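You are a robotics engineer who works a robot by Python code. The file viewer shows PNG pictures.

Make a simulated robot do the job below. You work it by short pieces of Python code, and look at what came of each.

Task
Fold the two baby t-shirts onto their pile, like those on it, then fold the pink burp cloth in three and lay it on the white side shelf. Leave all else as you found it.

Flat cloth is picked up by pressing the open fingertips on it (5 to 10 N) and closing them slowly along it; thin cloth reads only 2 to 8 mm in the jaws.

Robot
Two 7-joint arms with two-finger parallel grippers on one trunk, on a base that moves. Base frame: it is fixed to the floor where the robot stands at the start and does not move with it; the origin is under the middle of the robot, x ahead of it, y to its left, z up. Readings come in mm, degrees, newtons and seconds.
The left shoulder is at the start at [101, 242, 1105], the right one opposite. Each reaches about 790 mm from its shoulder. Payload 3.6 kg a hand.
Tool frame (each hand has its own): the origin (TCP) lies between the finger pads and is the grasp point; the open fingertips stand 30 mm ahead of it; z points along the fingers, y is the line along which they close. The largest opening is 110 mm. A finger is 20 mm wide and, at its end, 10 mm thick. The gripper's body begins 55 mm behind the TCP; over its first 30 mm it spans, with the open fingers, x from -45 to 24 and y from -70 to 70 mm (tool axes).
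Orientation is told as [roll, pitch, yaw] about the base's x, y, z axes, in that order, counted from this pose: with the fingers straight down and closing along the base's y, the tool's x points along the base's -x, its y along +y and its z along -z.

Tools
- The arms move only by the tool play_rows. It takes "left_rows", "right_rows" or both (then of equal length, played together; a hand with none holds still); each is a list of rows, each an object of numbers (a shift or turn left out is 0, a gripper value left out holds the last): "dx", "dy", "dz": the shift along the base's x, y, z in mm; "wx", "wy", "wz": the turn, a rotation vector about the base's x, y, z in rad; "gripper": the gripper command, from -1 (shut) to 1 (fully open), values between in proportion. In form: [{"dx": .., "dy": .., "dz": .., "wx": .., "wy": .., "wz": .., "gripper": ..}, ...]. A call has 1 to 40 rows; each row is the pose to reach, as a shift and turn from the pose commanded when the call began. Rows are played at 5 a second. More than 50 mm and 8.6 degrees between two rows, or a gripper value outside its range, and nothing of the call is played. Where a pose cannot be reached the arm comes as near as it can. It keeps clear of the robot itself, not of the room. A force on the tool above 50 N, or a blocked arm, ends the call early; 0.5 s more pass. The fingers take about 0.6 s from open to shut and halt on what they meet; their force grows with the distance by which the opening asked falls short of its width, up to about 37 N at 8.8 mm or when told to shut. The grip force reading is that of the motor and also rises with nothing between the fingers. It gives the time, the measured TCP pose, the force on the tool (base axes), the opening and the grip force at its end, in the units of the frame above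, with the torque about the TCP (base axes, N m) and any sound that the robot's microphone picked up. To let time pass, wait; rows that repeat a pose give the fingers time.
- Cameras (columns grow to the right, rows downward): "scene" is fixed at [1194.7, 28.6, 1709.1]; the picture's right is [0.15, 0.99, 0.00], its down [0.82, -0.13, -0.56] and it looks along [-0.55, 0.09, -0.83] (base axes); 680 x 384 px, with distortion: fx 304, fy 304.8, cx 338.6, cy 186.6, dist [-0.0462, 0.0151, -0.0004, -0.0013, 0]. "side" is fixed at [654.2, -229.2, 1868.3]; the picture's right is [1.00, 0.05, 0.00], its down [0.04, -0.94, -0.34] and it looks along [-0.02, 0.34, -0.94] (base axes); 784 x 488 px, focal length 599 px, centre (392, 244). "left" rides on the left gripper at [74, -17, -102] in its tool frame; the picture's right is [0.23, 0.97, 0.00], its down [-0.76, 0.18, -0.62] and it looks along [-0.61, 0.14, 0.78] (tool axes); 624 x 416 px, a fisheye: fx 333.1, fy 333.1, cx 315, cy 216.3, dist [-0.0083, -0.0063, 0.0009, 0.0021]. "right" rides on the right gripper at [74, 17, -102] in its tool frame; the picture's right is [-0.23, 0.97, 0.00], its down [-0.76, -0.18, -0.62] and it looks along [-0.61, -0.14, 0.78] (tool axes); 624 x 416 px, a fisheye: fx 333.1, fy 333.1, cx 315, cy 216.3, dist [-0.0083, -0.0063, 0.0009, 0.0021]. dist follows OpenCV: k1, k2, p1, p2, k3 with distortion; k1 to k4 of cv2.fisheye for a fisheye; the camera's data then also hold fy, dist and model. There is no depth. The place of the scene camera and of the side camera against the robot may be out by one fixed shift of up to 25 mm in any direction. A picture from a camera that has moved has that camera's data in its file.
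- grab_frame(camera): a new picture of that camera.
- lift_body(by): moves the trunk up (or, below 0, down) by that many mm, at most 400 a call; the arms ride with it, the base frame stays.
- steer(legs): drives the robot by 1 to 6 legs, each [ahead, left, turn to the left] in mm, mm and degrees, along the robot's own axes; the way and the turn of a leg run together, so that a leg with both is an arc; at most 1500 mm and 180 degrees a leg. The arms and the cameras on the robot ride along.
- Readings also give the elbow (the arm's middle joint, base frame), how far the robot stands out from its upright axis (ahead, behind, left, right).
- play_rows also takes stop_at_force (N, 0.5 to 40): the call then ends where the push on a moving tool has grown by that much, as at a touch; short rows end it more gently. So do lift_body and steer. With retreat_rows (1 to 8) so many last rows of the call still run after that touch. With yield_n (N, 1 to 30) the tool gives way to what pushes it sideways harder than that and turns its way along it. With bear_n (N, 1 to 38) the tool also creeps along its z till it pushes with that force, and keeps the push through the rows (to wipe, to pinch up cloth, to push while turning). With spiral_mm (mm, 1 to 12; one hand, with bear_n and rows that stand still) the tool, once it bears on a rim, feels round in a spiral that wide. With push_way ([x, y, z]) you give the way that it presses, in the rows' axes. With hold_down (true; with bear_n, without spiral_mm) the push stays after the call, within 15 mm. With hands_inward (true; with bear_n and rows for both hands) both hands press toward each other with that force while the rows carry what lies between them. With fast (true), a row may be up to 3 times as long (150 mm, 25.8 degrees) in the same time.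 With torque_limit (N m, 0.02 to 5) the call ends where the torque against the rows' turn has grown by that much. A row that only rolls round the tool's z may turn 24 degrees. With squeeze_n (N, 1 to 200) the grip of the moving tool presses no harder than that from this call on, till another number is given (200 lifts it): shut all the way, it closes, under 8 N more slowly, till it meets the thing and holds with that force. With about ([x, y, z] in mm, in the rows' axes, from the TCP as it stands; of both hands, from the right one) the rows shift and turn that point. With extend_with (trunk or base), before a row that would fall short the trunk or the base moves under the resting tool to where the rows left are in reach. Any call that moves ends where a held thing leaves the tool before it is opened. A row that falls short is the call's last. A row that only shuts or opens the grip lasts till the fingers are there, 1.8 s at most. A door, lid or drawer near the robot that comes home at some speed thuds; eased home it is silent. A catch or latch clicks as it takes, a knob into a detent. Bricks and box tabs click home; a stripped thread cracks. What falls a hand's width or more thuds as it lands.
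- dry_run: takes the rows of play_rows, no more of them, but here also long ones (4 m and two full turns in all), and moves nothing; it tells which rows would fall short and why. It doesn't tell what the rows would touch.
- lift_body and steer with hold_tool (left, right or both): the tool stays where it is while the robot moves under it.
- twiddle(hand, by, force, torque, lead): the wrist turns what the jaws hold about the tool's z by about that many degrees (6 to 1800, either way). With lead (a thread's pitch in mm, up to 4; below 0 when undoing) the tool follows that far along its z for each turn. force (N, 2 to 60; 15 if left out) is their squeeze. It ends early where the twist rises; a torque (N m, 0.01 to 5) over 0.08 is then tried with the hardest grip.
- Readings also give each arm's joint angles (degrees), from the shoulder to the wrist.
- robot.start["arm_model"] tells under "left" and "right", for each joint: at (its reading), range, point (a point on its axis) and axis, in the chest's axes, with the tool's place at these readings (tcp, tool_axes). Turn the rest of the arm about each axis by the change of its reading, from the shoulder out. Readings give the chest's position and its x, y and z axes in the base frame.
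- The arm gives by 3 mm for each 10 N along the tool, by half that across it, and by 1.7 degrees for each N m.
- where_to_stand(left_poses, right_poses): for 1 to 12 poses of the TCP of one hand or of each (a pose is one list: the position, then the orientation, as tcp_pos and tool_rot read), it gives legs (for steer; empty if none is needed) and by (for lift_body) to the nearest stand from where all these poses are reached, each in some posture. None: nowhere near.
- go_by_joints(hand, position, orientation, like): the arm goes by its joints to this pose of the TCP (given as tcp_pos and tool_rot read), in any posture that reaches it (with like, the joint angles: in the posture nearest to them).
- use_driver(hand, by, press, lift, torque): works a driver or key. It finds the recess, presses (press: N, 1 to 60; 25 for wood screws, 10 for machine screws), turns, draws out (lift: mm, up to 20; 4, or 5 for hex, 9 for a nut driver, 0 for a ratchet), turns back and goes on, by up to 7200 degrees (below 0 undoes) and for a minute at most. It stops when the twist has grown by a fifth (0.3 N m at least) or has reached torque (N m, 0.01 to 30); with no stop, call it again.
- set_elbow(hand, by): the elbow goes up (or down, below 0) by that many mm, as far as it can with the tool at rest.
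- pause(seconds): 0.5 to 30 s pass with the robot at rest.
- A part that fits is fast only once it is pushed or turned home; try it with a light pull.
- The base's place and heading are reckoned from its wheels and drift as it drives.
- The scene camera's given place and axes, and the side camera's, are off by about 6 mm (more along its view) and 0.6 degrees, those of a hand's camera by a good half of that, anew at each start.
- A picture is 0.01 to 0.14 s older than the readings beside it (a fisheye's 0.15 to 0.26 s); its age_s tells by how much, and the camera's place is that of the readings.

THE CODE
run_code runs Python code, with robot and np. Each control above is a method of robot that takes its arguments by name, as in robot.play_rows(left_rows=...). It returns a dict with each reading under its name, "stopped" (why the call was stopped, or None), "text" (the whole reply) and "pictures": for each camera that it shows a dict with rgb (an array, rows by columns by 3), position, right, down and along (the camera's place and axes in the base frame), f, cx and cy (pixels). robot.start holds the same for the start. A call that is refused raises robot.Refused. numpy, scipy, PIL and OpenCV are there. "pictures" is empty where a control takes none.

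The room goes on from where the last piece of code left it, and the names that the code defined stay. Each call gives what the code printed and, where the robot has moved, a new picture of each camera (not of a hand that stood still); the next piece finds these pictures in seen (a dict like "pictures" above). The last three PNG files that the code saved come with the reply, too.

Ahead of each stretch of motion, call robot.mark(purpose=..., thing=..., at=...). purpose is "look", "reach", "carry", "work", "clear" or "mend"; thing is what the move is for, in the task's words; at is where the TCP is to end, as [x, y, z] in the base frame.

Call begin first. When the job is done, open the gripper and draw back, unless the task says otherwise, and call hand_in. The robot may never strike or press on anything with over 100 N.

Request:
begin()

```text
The code runs in /workdir/runs/start0.
t: 0.0
left_tcp_pos: [214.9, 188.3, 1151.0]
left_tool_rot: [-0.2, -0.2, 0.5]
left_force: [0.0, 0.0, 0.0]
left_wrist_torque: [0.0, 0.0, 0.0]
left_grip_width: 109.9
left_gripper_force: 0.1
left_joint angles: [123.3, 38.0, -40.7, 138.7, -86.2, 144.0, -115.8]
left_elbow: [335.0, 419.0, 1215.0]
right_tcp_pos: [348.0, -26.1, 1016.6]
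right_tool_rot: [-0.5, 0.4, 0.1]
right_force: [0.0, 0.0, 0.0]
right_wrist_torque: [0.0, 0.0, 0.0]
right_grip_width: 109.9
right_gripper_force: 0.1
right_joint angles: [111.9, 16.8, -77.5, 121.4, -116.4, 122.2, -115.5]
right_elbow: [403.1, -304.9, 1158.9]
trunk travel left (down, up): [-222.0, 541.0]
robot x, y, heading: [0.1, 3.0, -0.0]
stands out: [470.0, 310.0, 490.0, 370.0]
chest position: [81.8, 0.1, 1109.0]
chest axes: [[0.9741, 0.0, -0.2263], [0.0, 1.0, -0.0001], [0.2263, 0.0001, 0.9741]]
at 0 s; pictures: scene, right, left, side
```

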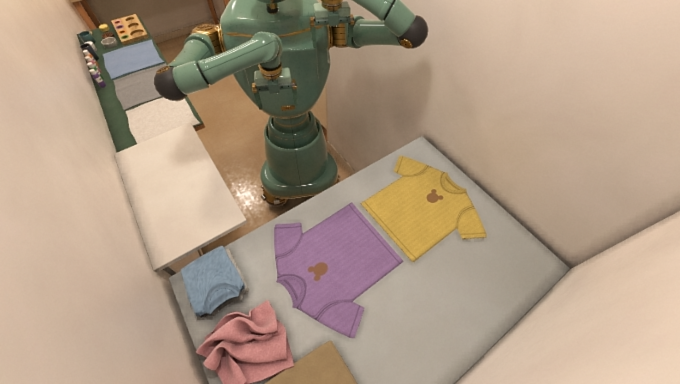

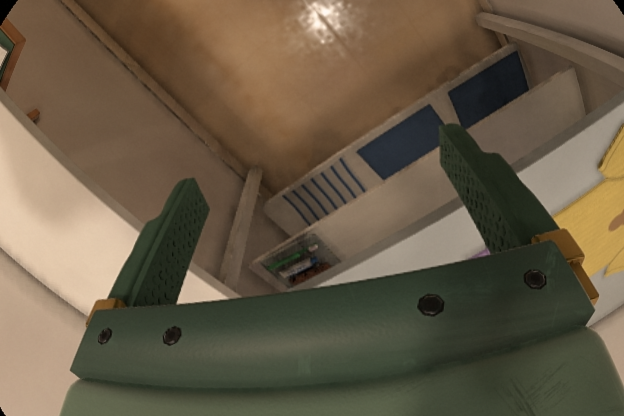

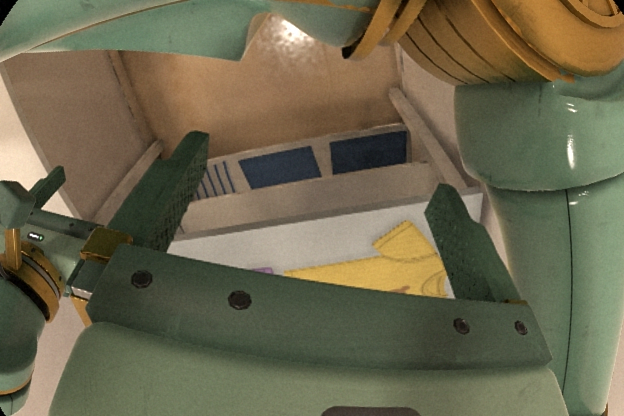

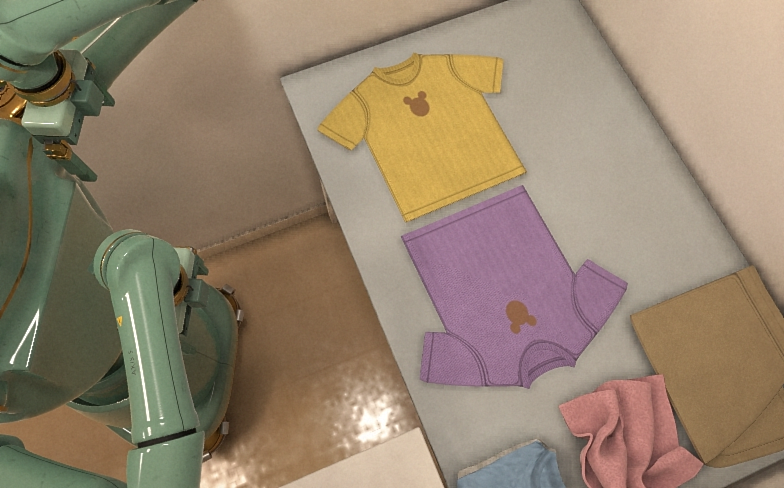

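```python
from PIL import Image
import cv2, json
P=robot.start['pictures']
for k,v in P.items():
    print(k,{a:(b if a!='rgb' else b.shape) for a,b in v.items()})
print(robot.start.keys())
print(robot.start['arm_model'])
def up(img,box,s,name):
    im=Image.fromarray(img).crop(box); im=im.resize((int(im.width*s),int(im.height*s)),Image.BICUBIC); im.save(name)
up(P['scene']['rgb'],(100,100,600,384),3,'a.png')
up(P['scene']['rgb'],(150,230,340,384),7,'b.png')
up(P['side']['rgb'],(280,0,784,488),2.5,'c.png')
```

```text
scene {'position': array([1194.7,   28.6, 1709.1]), 'right': array([0.154 , 0.9881, 0.    ]), 'down': array([ 0.8214, -0.128 , -0.5558]), 'along': array([-0.5492,  0.0856, -0.8313]), 'f': 304.0, 'cx': 338.6, 'cy': 186.6, 'fy': 304.8, 'dist': array([-0.0462,  0.0151, -0.0004, -0.0013,  0.    ]), 'model': 'radial', 'age_s': 0.114, 'rgb': (384, 680, 3)}
right {'position': array([ 274.7,   -7.8, 1118.8]), 'right': array([ 0.2253,  0.9742, -0.0101]), 'down': array([ 0.7658, -0.1707,  0.6201]), 'along': array([ 0.6024, -0.1475, -0.7845]), 'f': 333.1, 'cx': 315.0, 'cy': 216.3, 'fy': 333.1, 'dist': array([-0.0083, -0.0063,  0.0009,  0.0021]), 'model': 'fisheye', 'age_s': 0.157, 'rgb': (416, 624, 3)}
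left {'position': array([ 142.3,  169.5, 1252.9]), 'right': array([-0.2358,  0.9718, -0.0047]), 'down': array([0.7568, 0.1867, 0.6264]), 'along': array([ 0.6096,  0.1441, -0.7795]), 'f': 333.1, 'cx': 315.0, 'cy': 216.3, 'fy': 333.1, 'dist': array([-0.0083, -0.0063,  0.0009,  0.0021]), 'model': 'fisheye', 'age_s': 0.234, 'rgb': (416, 624, 3)}
side {'position': array([ 654.2, -229.2, 1868.3]), 'right': array([0.9989, 0.0462, 0.    ]), 'down': array([ 0.0435, -0.9399, -0.3387]), 'along': array([-0.0157,  0.3384, -0.9409]), 'f': 599.0, 'cx': 392.0, 'cy': 244.0, 'age_s': 0.084, 'rgb': (488, 784, 3)}
dict_keys(['stopped', 'text', 't', 'left_tcp_pos', 'left_tool_rot', 'left_force', 'left_wrist_torque', 'left_grip_width', 'left_gripper_force', 'left_joint angles', 'left_elbow', 'right_tcp_pos', 'right_tool_rot', 'right_force', 'right_wrist_torque', 'right_grip_width', 'right_gripper_force', 'right_joint angles', 'right_elbow', 'trunk travel left (down, up)', 'robot x, y, heading', 'stands out', 'chest position', 'chest axes', 'pictures', 'arm_model'])
{'left': {'at': [123.27, 38.05, -40.67, 138.71, -86.16, 144.03, -115.77], 'range': [[-66.0, 170.0], [-23.0, 147.0], [-147.0, 147.0], [2.0, 144.0], [-164.0, 164.0], [-164.0, 164.0], [-172.0, 172.0]], 'point': [[19.3, 173.6, 0.2], [19.3, 241.6, 0.2], [80.9, 299.3, 40.7], [222.3, 418.9, 160.0], [182.7, 345.7, 209.1], [75.5, 188.7, 255.9], [88.2, 188.5, 202.4]], 'axis': [[0.0, -1.0, -0.0001], [-0.549, -0.0001, 0.8358], [-0.6582, -0.6163, -0.4324], [0.7485, -0.5973, -0.288], [0.5478, 0.8018, -0.239], [0.6403, 0.3846, 0.6649], [-0.231, 0.003, 0.9729]], 'slides': [False, False, False, False, False, False, False], 'tcp': [119.4, 188.1, 71.0], 'tool_axes': [[-0.9729, -0.0084, -0.231], [-0.0075, 1.0, -0.0049], [0.231, -0.003, -0.9729]]}, 'right':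 {'at': [111.92, 16.8, -77.48, 121.43, -116.42, 122.19, -115.52], 'range': [[-66.0, 170.0], [-23.0, 147.0], [-147.0, 147.0], [2.0, 144.0], [-164.0, 164.0], [-164.0, 164.0], [-172.0, 172.0]], 'point': [[19.3, -173.8, 0.1], [19.3, -241.8, 0.1], [102.4, -268.9, 33.6], [301.6, -304.8, 120.7], [298.0, -210.4, 141.2], [237.5, -24.7, 155.9], [249.6, -25.1, 102.3]], 'axis': [[0.0, -1.0, -0.0001], [0.3739, 0.0001, -0.9275], [0.8879, -0.2891, 0.3579], [-0.4231, -0.2075, 0.882], [-0.3088, 0.9482, 0.075], [-0.6521, 0.3676, -0.6631], [0.22, -0.0086, -0.9755]], 'slides': [False, False, False, False, False, False, False], 'tcp': [279.3, -26.3, -29.4], 'tool_axes': [[-0.9755, -0.0015, -0.22], [0.0005, 1.0, -0.0087], [0.22, -0.0086, -0.9755]]}}
at 0 s; pictures: a.png, b.png, c.png
```

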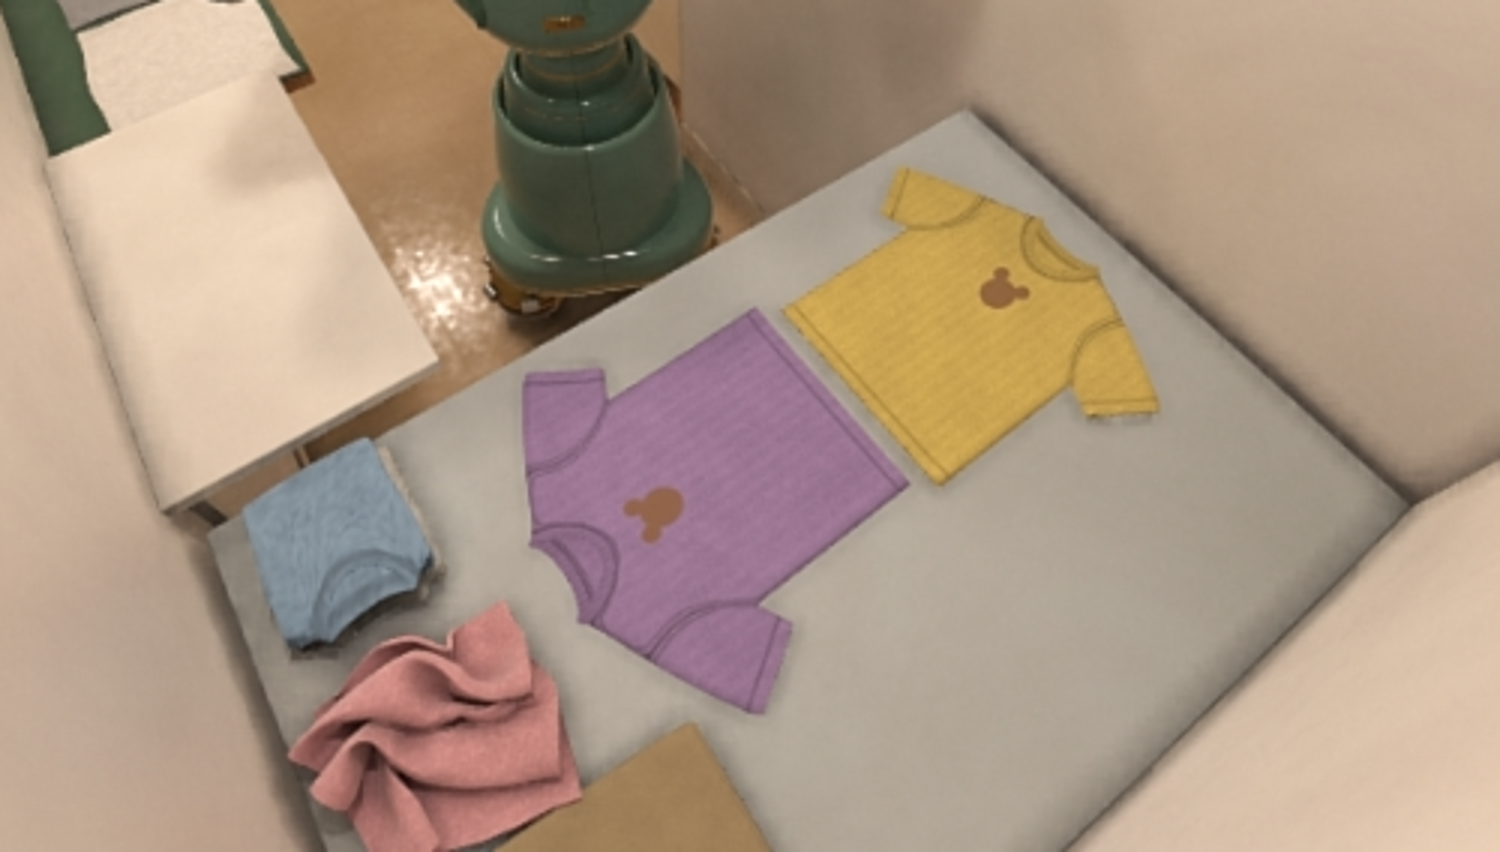

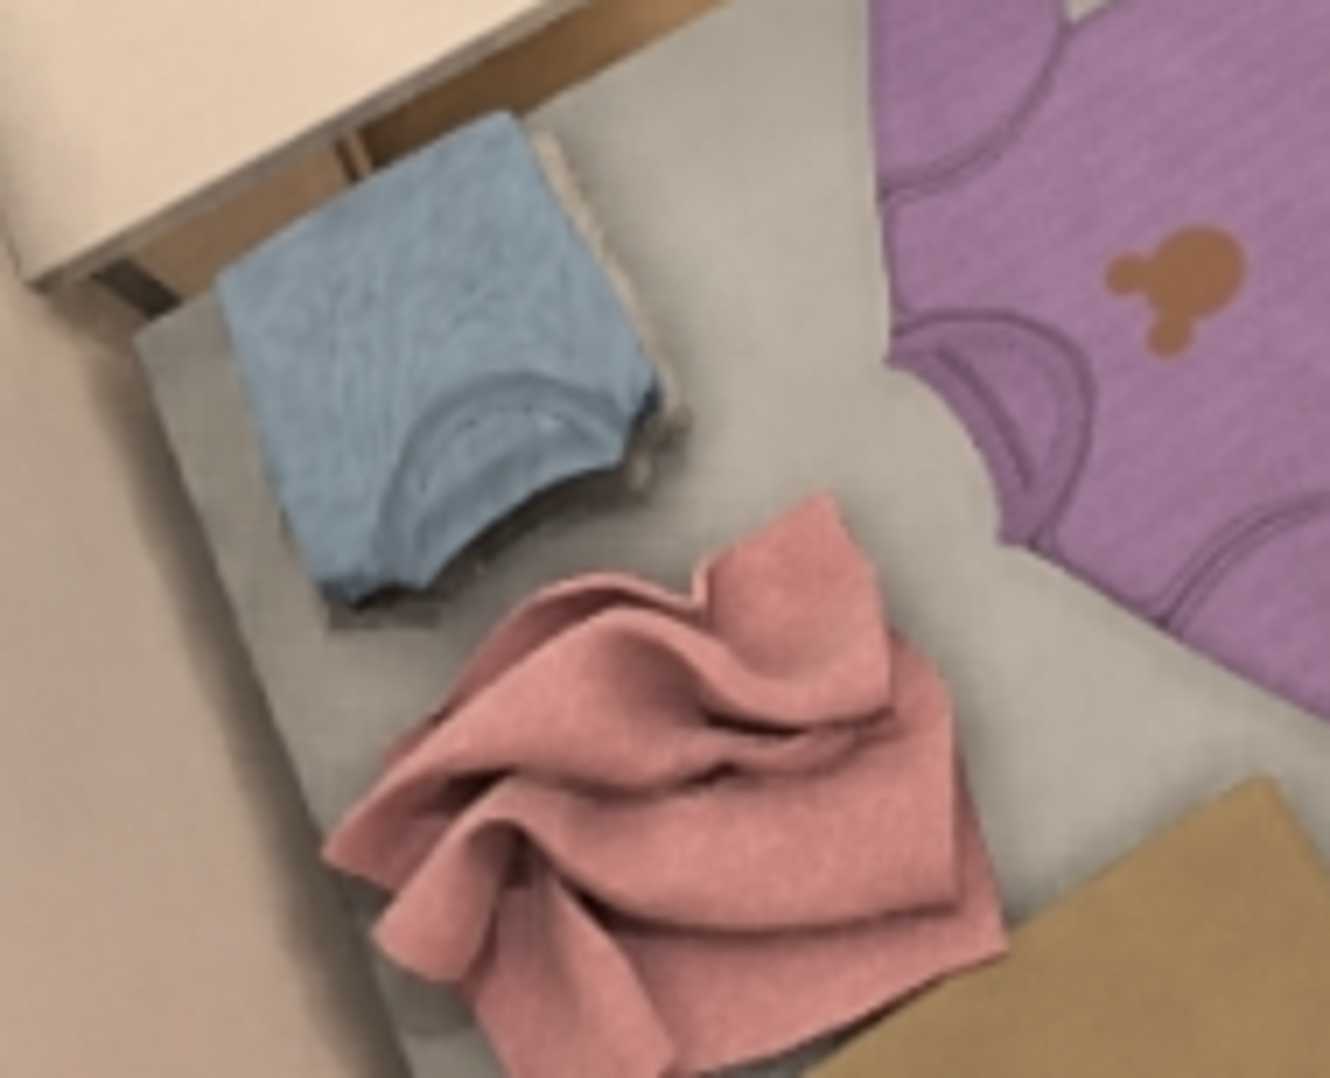

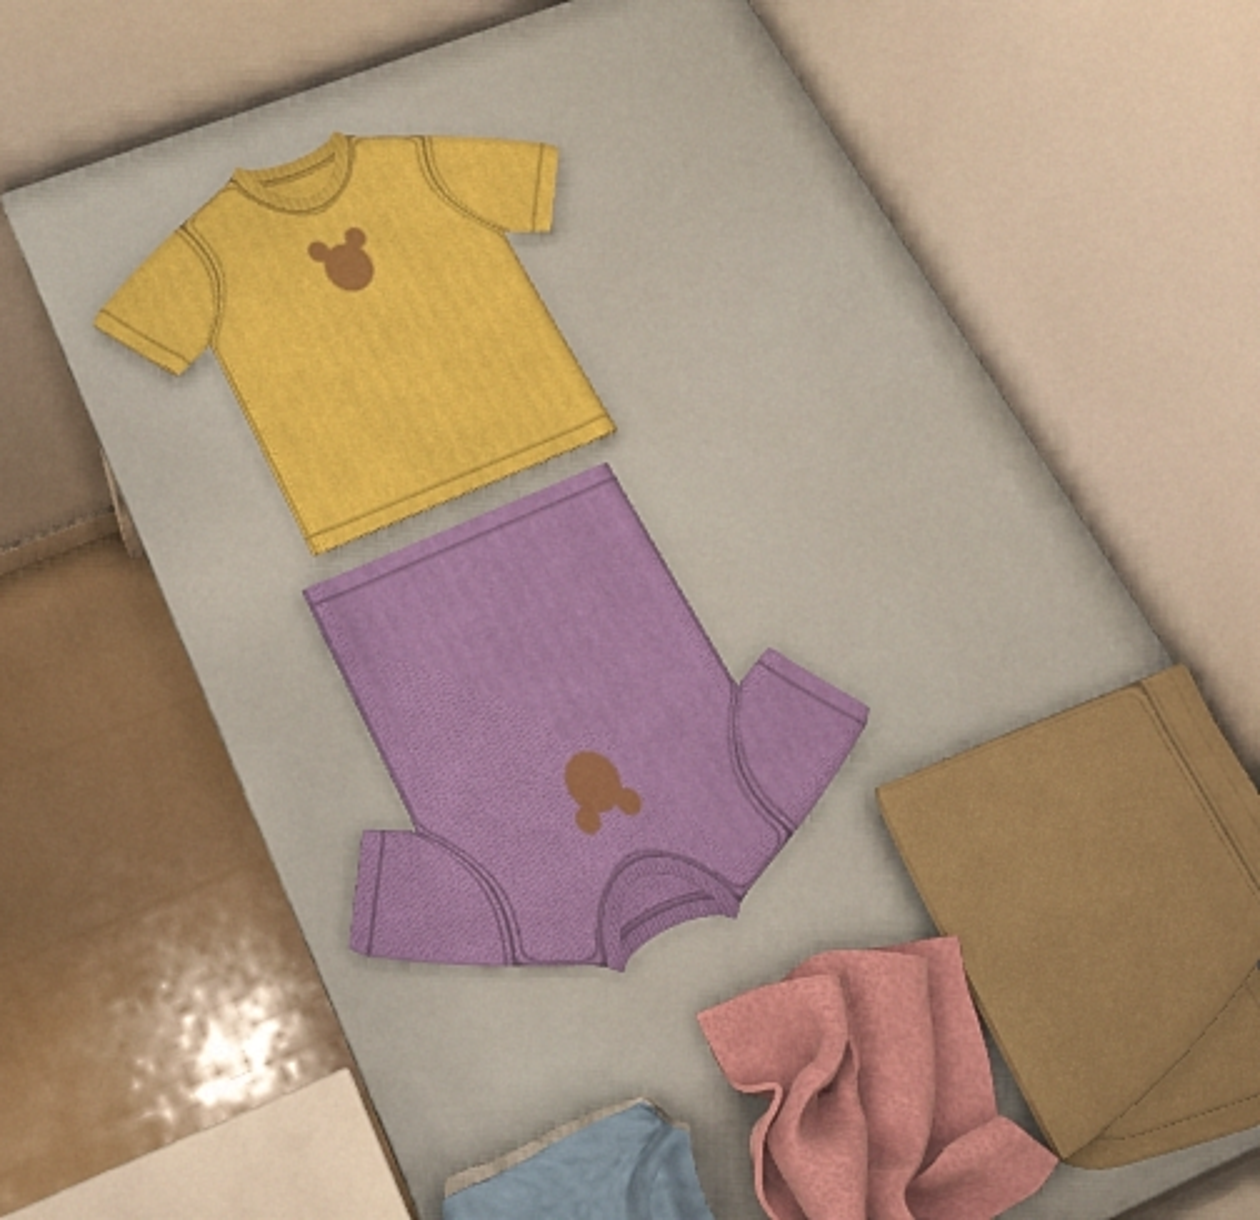

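```python
def Kd(c):
    K=np.array([[c['f'],0,c['cx']],[0,c.get('fy',c['f']),c['cy']],[0,0,1.]])
    return K,np.array(c.get('dist',[0,0,0,0,0]),float)
def Rm(c): return np.array([c['right'],c['down'],c['along']],float)
def ray(c,u,v):
    K,d=Kd(c); p=np.array([[[u,v]]],float)
    if c.get('model')=='fisheye': n=cv2.fisheye.undistortPoints(p,K,d[:4].reshape(4,1))[0,0]
    else: n=cv2.undistortPoints(p,K,d)[0,0]
    r=Rm(c).T@np.array([n[0],n[1],1]); return r/np.linalg.norm(r)
def proj(c,X):
    X=np.atleast_2d(np.array(X,float)); Y=(X-np.array(c['position']))@Rm(c).T
    K,d=Kd(c)
    if c.get('model')=='fisheye':
        r=np.hypot(Y[:,0],Y[:,1])+1e-9; th=np.arctan2(r,Y[:,2]); td=th*(1+d[0]*th**2+d[1]*th**4+d[2]*th**6+d[3]*th**8)
        x=Y[:,0]/r*td; y=Y[:,1]/r*td
    else:
        z=np.maximum(Y[:,2],1e-3); x=Y[:,0]/z; y=Y[:,1]/z; r2=np.minimum(x*x+y*y,4); k=1+d[0]*r2+d[1]*r2**2+d[4]*r2**3
        x,y=x*k+2*d[2]*x*y+d[3]*(r2+2*x*x), y*k+d[2]*(r2+2*y*y)+2*d[3]*x*y
    return np.stack([K[0,0]*x+K[0,2],K[1,1]*y+K[1,2]],1)
def onz(c,u,v,z):
    r=ray(c,u,v); o=np.array(c['position']); return o+r*(z-o[2])/r[2]
def tri(*obs):
    A=np.zeros((3,3)); b=np.zeros(3)
    for c,u,v in obs:
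        r=ray(c,u,v); M=np.eye(3)-np.outer(r,r); A+=M; b+=M@np.array(c['position'])
    X=np.linalg.solve(A,b)
    e=[np.linalg.norm(np.cross(X-np.array(c['position']),ray(c,u,v))) for c,u,v in obs]
    return X,e
np.set_printoptions(precision=1,suppress=True,linewidth=160)
sa=lambda x,y:(100+(x+.5)/3-.5,100+(y+.5)/3-.5)
sc=lambda x,y:(280+(x+.5)/2.5-.5,(y+.5)/2.5-.5)
pts={'tabNL':((968,107),(2,193)),'y_slA':((904,168),(95,322)),'y_hemN':((784,310),(315,554)),'y_hemF':((941,485),(616,431)),'y_slF':((1159,410),(558,146)),
'y_bear':((996,293),(349,268)),'p_hemN':((756,308),(304,592)),'p_hemF':((909,484),(607,463)),'p_slN':((524,375),(351,949)),'p_slF':((764,713),(868,712)),'p_bear':((663,505),(593,781)),
'p_colN':((530,544),(622,970)),'p_colF':((581,623),(738,917)),'brown':((694,722),(877,791)),'pinkA':((502,602),(698,1014)),'pinkB':((581,797),(959,937)),'shelf':((438,360),(349,1068))}
for k,(a,b) in pts.items():
    X,e=tri((P['scene'],*sa(*a)),(P['side'],*sc(*b))); print(k,X,np.array(e))
```

```text
tabNL [386.2 511.8 793.2] [9.2 9.2]
y_slA [474.4 396.1 787.6] [8.1 8.1]
y_hemN [663.4 198.1 790.1] [8.3 8.3]
y_hemF [898.8 318.3 788.2] [5.9 5.9]
y_slF [855.8 583.7 792. ] [7.8 7.8]
y_bear [681.2 452.4 793.5] [8.9 8.9]
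p_hemN [656.3 166.  791.1] [8.3 8.3]
p_hemF [891.5 287.2 788.7] [8.1 8.1]
p_slN [ 702.3 -103.7  793.2] [11.1 11.1]
p_slF [1083.4   95.4  782.3] [5.9 5.9]
p_bear [874.5  28.9 791.1] [7.7 7.7]
p_colN [ 893.1 -107.3  790. ] [9.4 9.4]
p_colF [977.1 -64.2 785.9] [7.6 7.6]
brown [1081.5   31.4  792.7] [7.1 7.1]
pinkA [ 945.7 -135.9  790.7] [10.5 10.5]
pinkB [1126.4  -73.5  803. ] [7.5 7.5]
shelf [ 700.8 -185.9  848.5] [10. 10.]
at 0 s; pictures: none, as the robot has not moved
```

```python
def ortho(c,z,o,ang,ur,vr,s=1.0,name=None,grid=50):
    # u: along angle 'ang' (deg) ; v: to its left.  picture: u up, v left
    a=np.radians(ang); eu=np.array([np.cos(a),np.sin(a),0]); ev=np.array([-np.sin(a),np.cos(a),0])
    us=np.arange(ur[1],ur[0],-1/s); vs=np.arange(vr[1],vr[0],-1/s)
    V,U=np.meshgrid(vs,us)
    X=np.array([o[0],o[1],z])+U[...,None]*eu+V[...,None]*ev
    p=proj(c,X.reshape(-1,3)).reshape(U.shape+(2,)).astype(np.float32)
    im=cv2.remap(np.ascontiguousarray(c['rgb']),p[...,0],p[...,1],cv2.INTER_CUBIC)
    if grid:
        ov=im.copy()
        for u in np.arange(np.ceil(ur[0]/grid)*grid,ur[1],grid):
            y=int(round((ur[1]-u)*s)); cv2.line(ov,(0,y),(im.shape[1],y),(0,255,255),1)
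        for v in np.arange(np.ceil(vr[0]/grid)*grid,vr[1],grid):
            x=int(round((vr[1]-v)*s)); cv2.line(ov,(x,0),(x,im.shape[0]),(0,255,255),1)
        im=cv2.addWeighted(ov,0.25,im,0.75,0)
        for u in np.arange(np.ceil(ur[0]/grid)*grid,ur[1],grid):
            y=int(round((ur[1]-u)*s)); cv2.putText(im,str(int(u)),(2,y-2),0,0.4,(0,0,200),1,cv2.LINE_AA)
        for v in np.arange(np.ceil(vr[0]/grid)*grid,vr[1],grid):
            x=int(round((vr[1]-v)*s)); cv2.putText(im,str(int(v)),(x+2,12),0,0.4,(0,0,200),1,cv2.LINE_AA)
    if name: Image.fromarray(im).save(name)
    return im
ortho(P['scene'],790,(0,0),27,(0,1400),(-1000,500),1,'a.png',100)
ortho(P['side'],790,(0,0),27,(300,1400),(-900,400),1,'b.png',100)
```

```text
at 0 s; pictures: a.png, b.png
```

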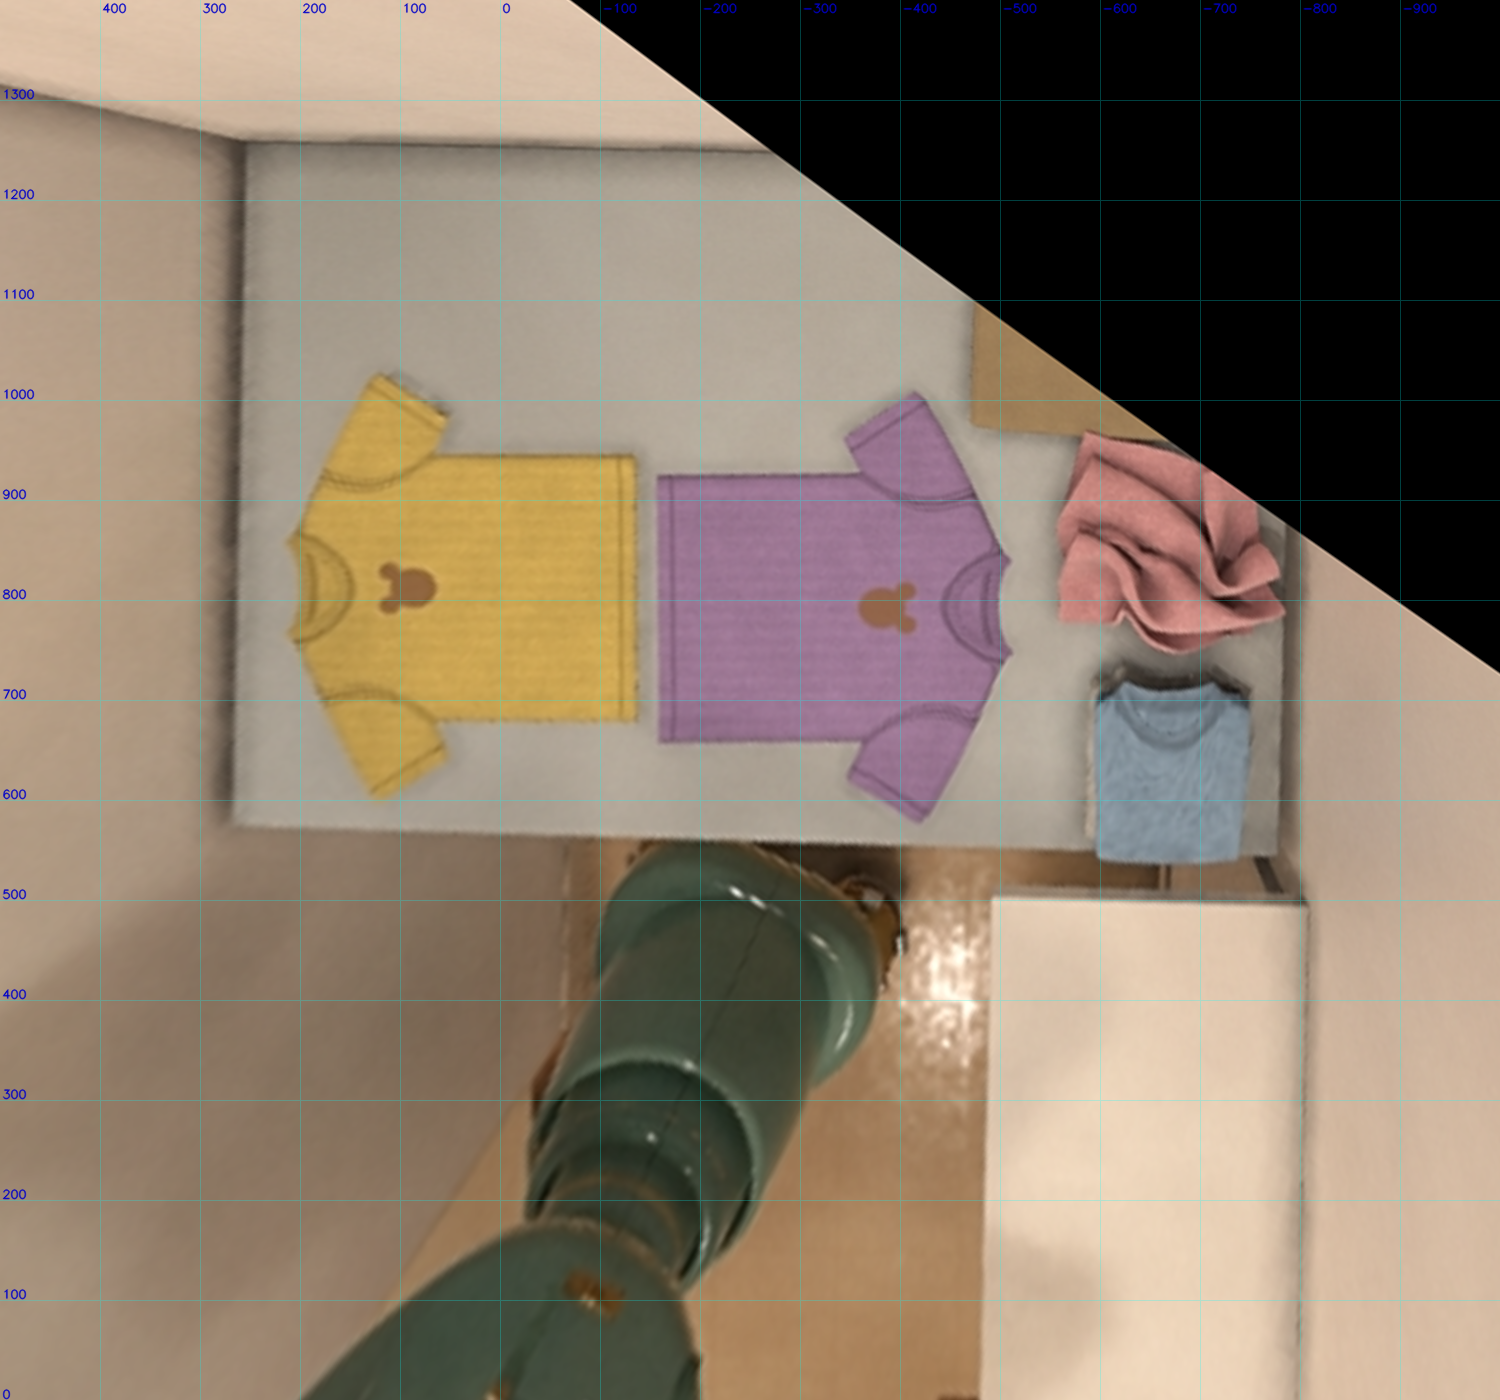

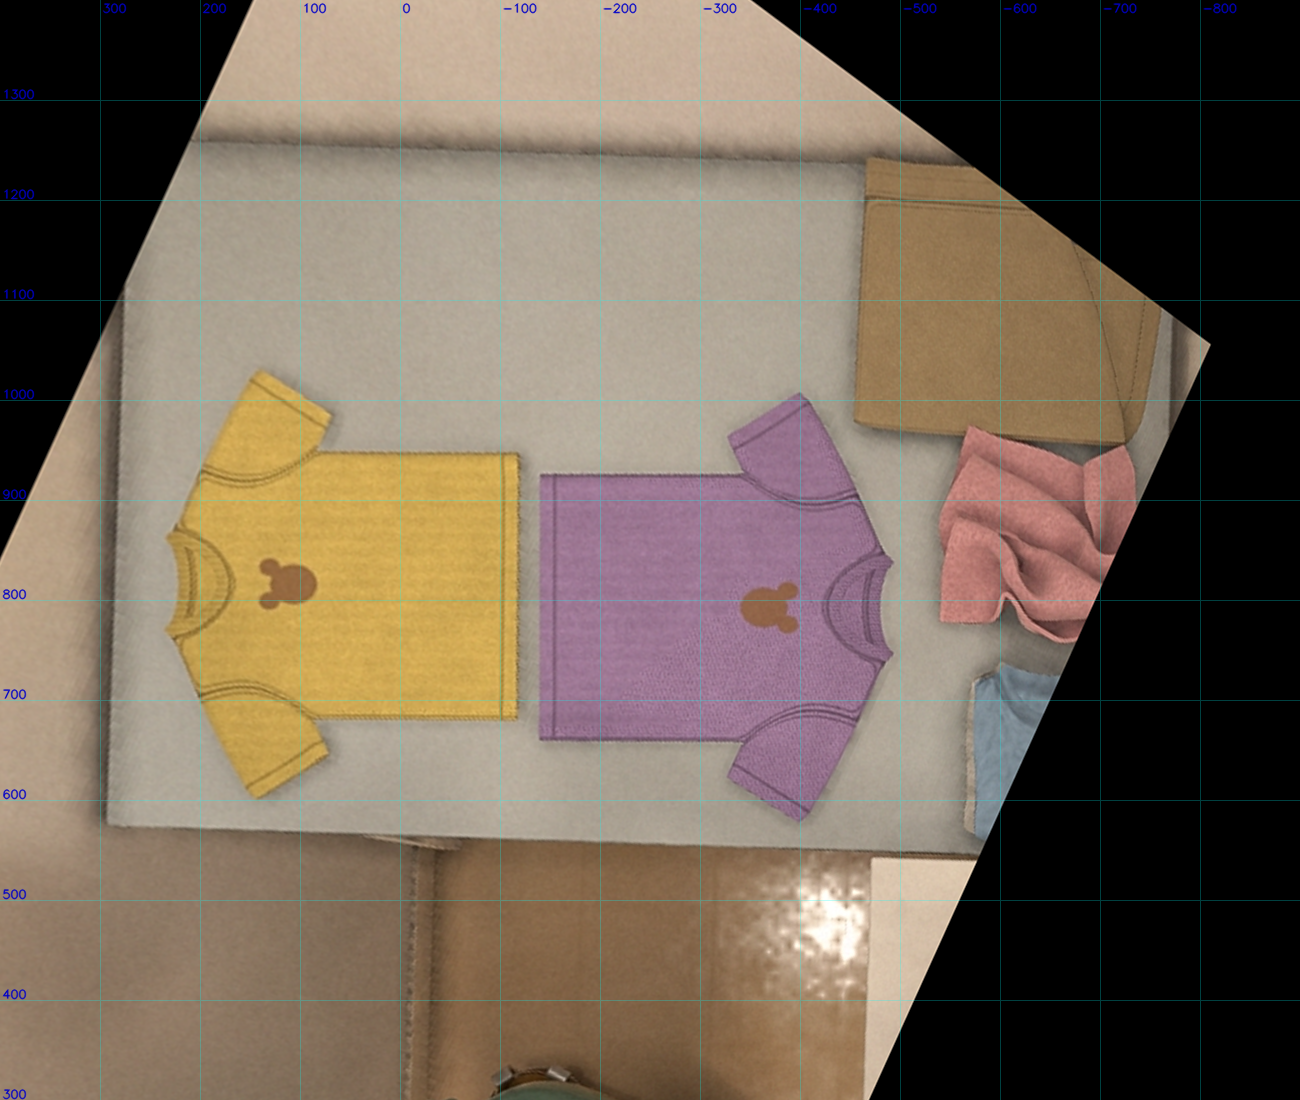

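```python
a=ortho(P['scene'],0,(0,0),25.4,(-600,900),(-900,500),0.6,None,100)
b=ortho(P['side'],0,(0,0),25.4,(-600,900),(-900,500),0.6,None,100)
Image.fromarray(np.hstack([a,b])).save('a.png')
a=ortho(P['left'],0,(0,0),25.4,(-200,1300),(-900,500),0.6,None,100)
b=ortho(P['right'],0,(0,0),25.4,(-200,1300),(-900,500),0.6,None,100)
Image.fromarray(np.hstack([a,b])).save('b.png')
Image.fromarray(np.vstack([cv2.resize(P[k]['rgb'],None,fx=2,fy=2,interpolation=cv2.INTER_CUBIC) for k in ('left','right')])).save('c.png')
```

```text
at 0 s; pictures: a.png, b.png, c.png
```

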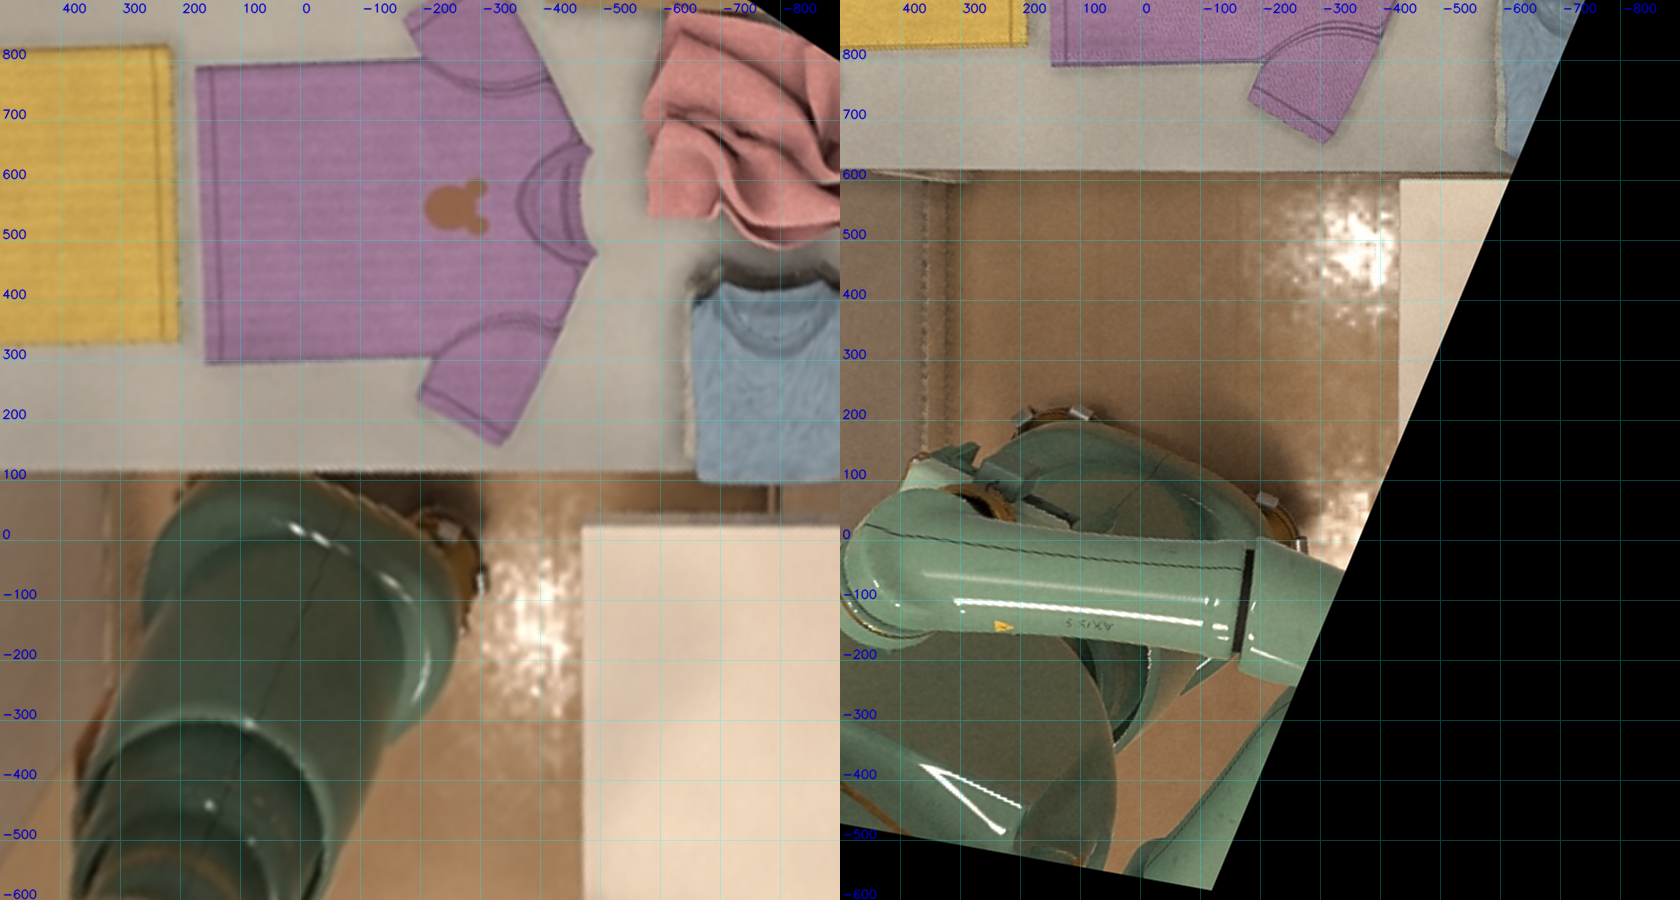

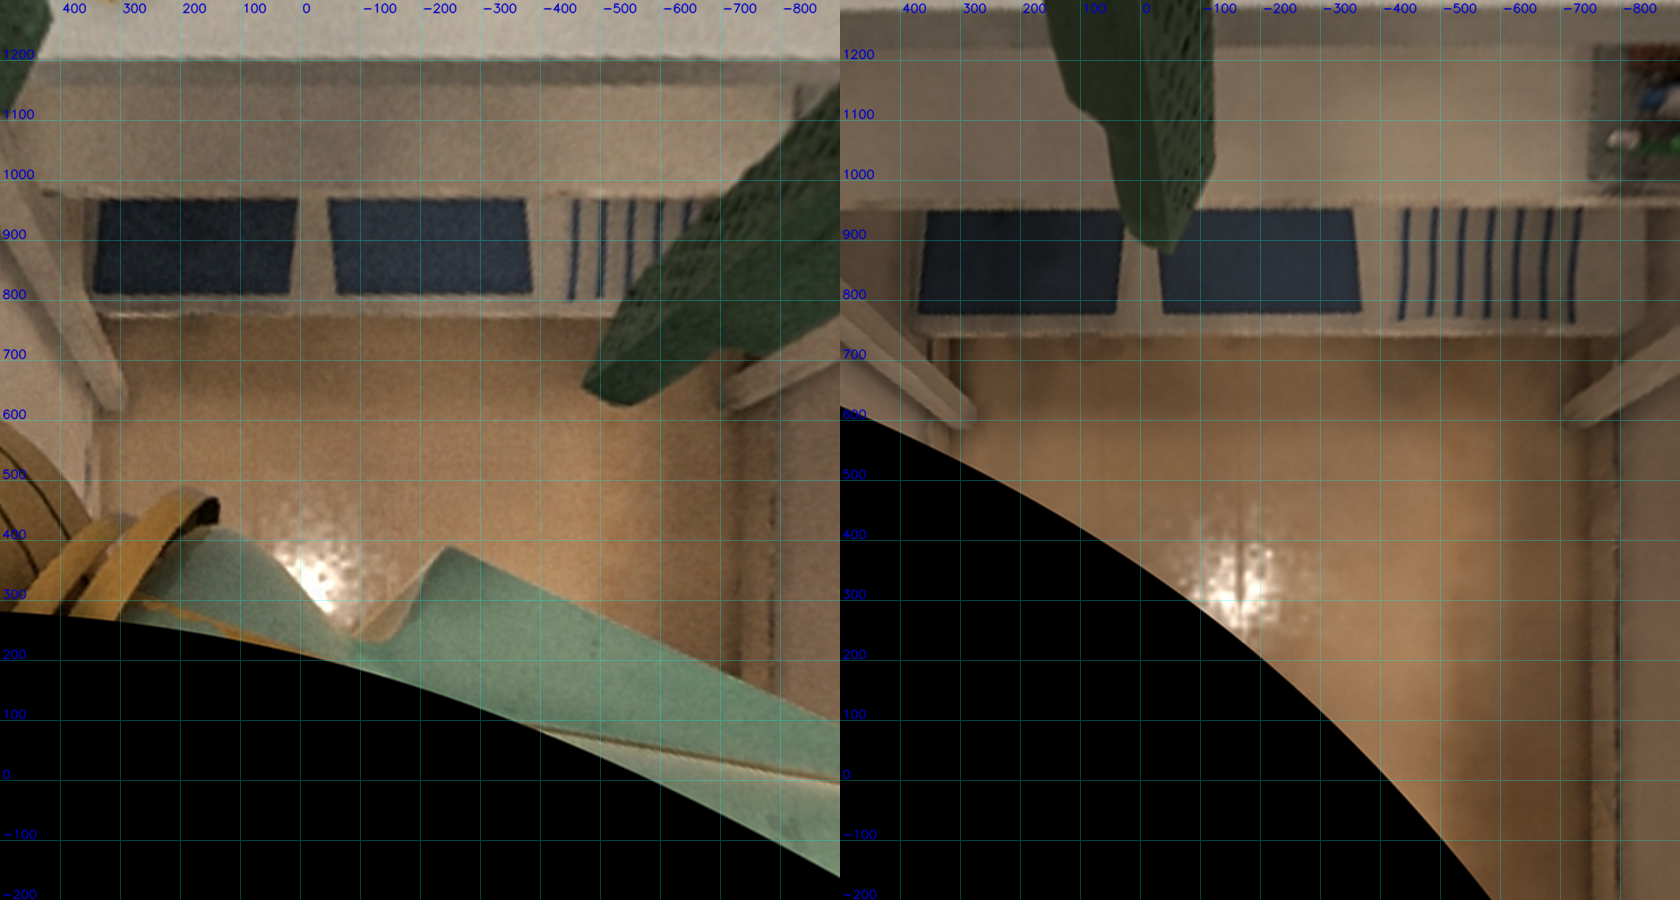

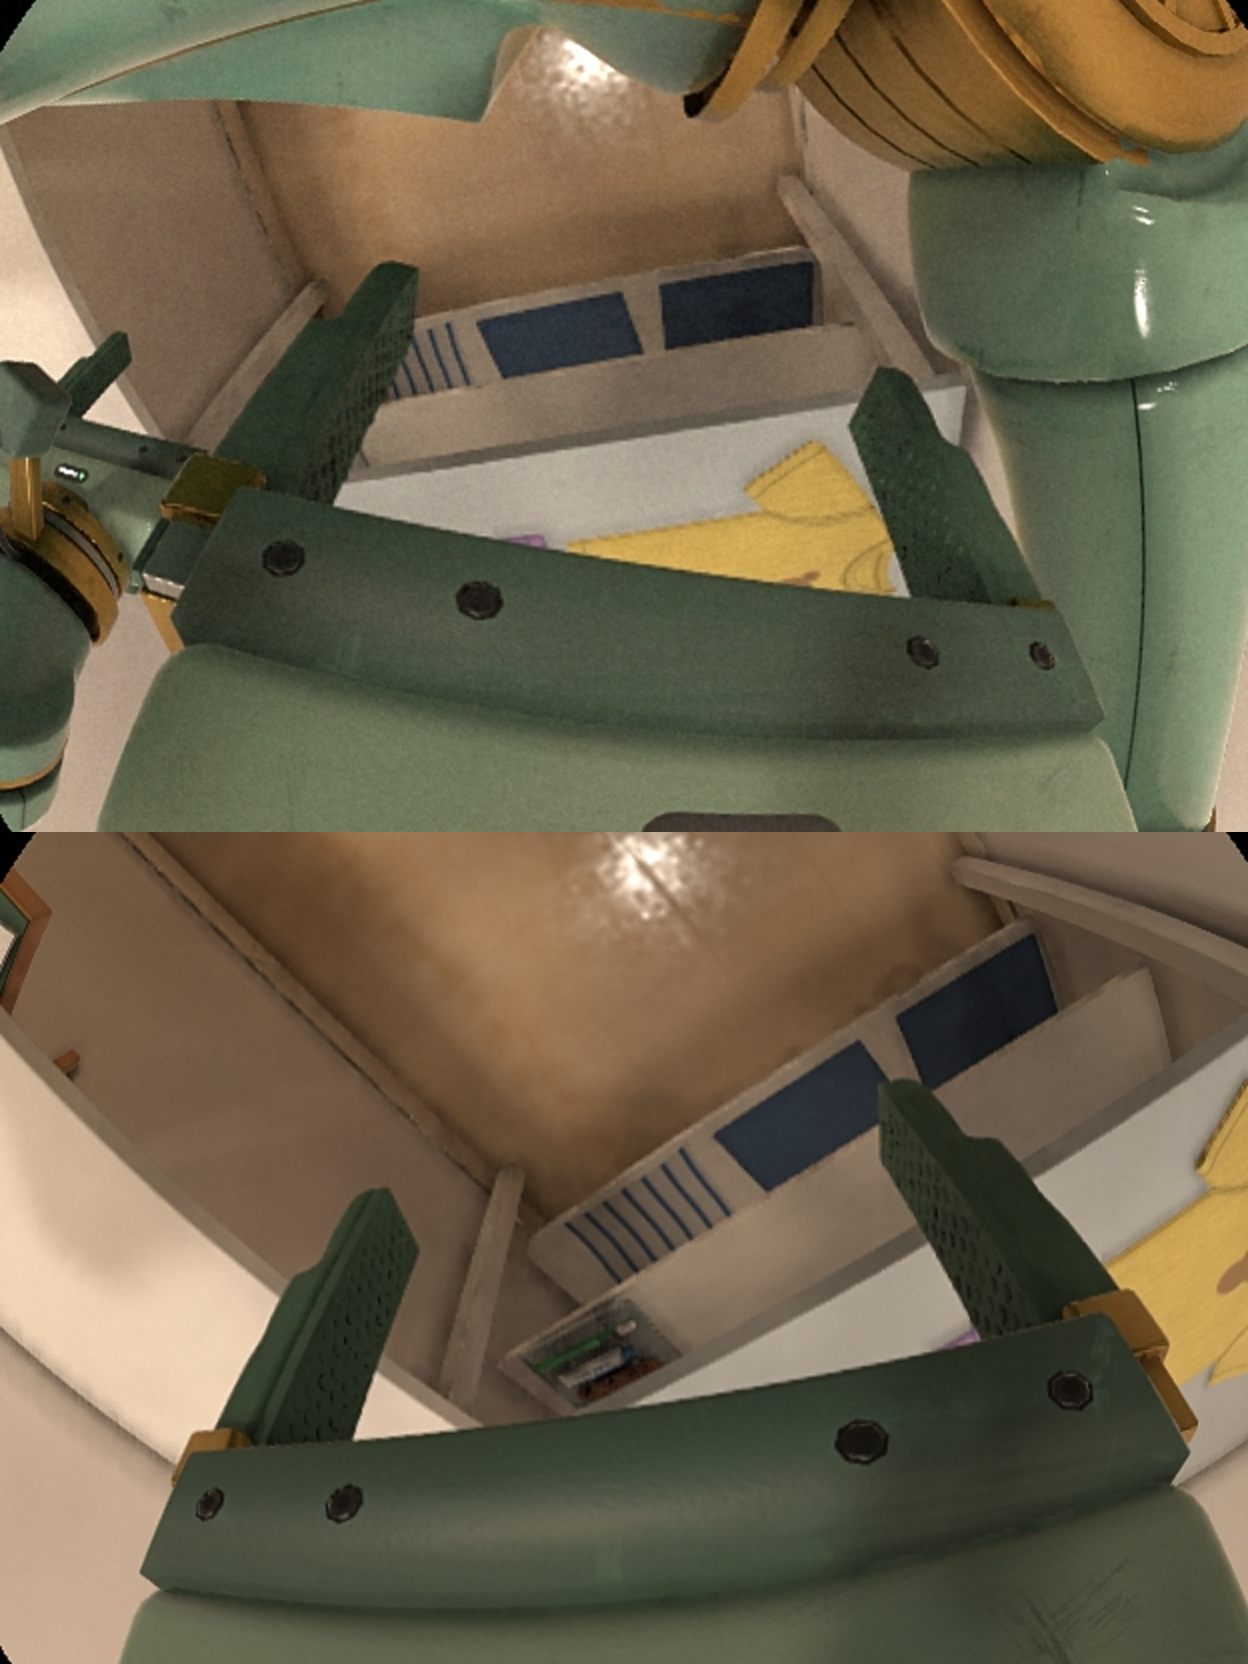

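```python
from scipy.spatial.transform import Rotation as Rot
TA=25.4
def T2B(u,v,z=0):
    a=np.radians(TA); return np.array([u*np.cos(a)-v*np.sin(a),u*np.sin(a)+v*np.cos(a),z])
def B2T(p):
    a=np.radians(TA); p=np.array(p,float); return np.array([p[0]*np.cos(a)+p[1]*np.sin(a),-p[0]*np.sin(a)+p[1]*np.cos(a),p[2] if len(p)>2 else 0])
r=robot.dry_run(right_rows=[dict(dx=200,dy=-50,dz=-50)])
print(r['text']); print([k for k in r])
r=robot.where_to_stand(left_poses=[list(T2B(880,-130,820))+[0,0,27+90],list(T2B(650,-130,850))+[0,0,27+90]],right_poses=[list(T2B(880,-450,820))+[0,0,27+90],list(T2B(650,-450,850))+[0,0,27+90]])
print(r['text'])
r=robot.where_to_stand(left_poses=[list(T2B(880,-130,820))+[0,0,27-90],list(T2B(650,-130,850))+[0,0,27-90]],right_poses=[list(T2B(880,-450,820))+[0,0,27-90],list(T2B(650,-450,850))+[0,0,27-90]])
print(r['text'])
up(P['scene']['rgb'],(140,0,440,220),5,'a.png')
up(P['side']['rgb'],(0,0,300,488),2.5,'b.png')
```

```text
every row is in reach
['stopped', 'text', 'every row is in reach', 'pictures']
legs: [[375.0, 0.0, 0.0], [0.0, 0.0, 15.0]]
by: 0.0
legs: [[375.0, 0.0, 0.0], [0.0, 0.0, 15.0]]
by: 0.0
at 0 s; pictures: scene, side, a.png, b.png
```

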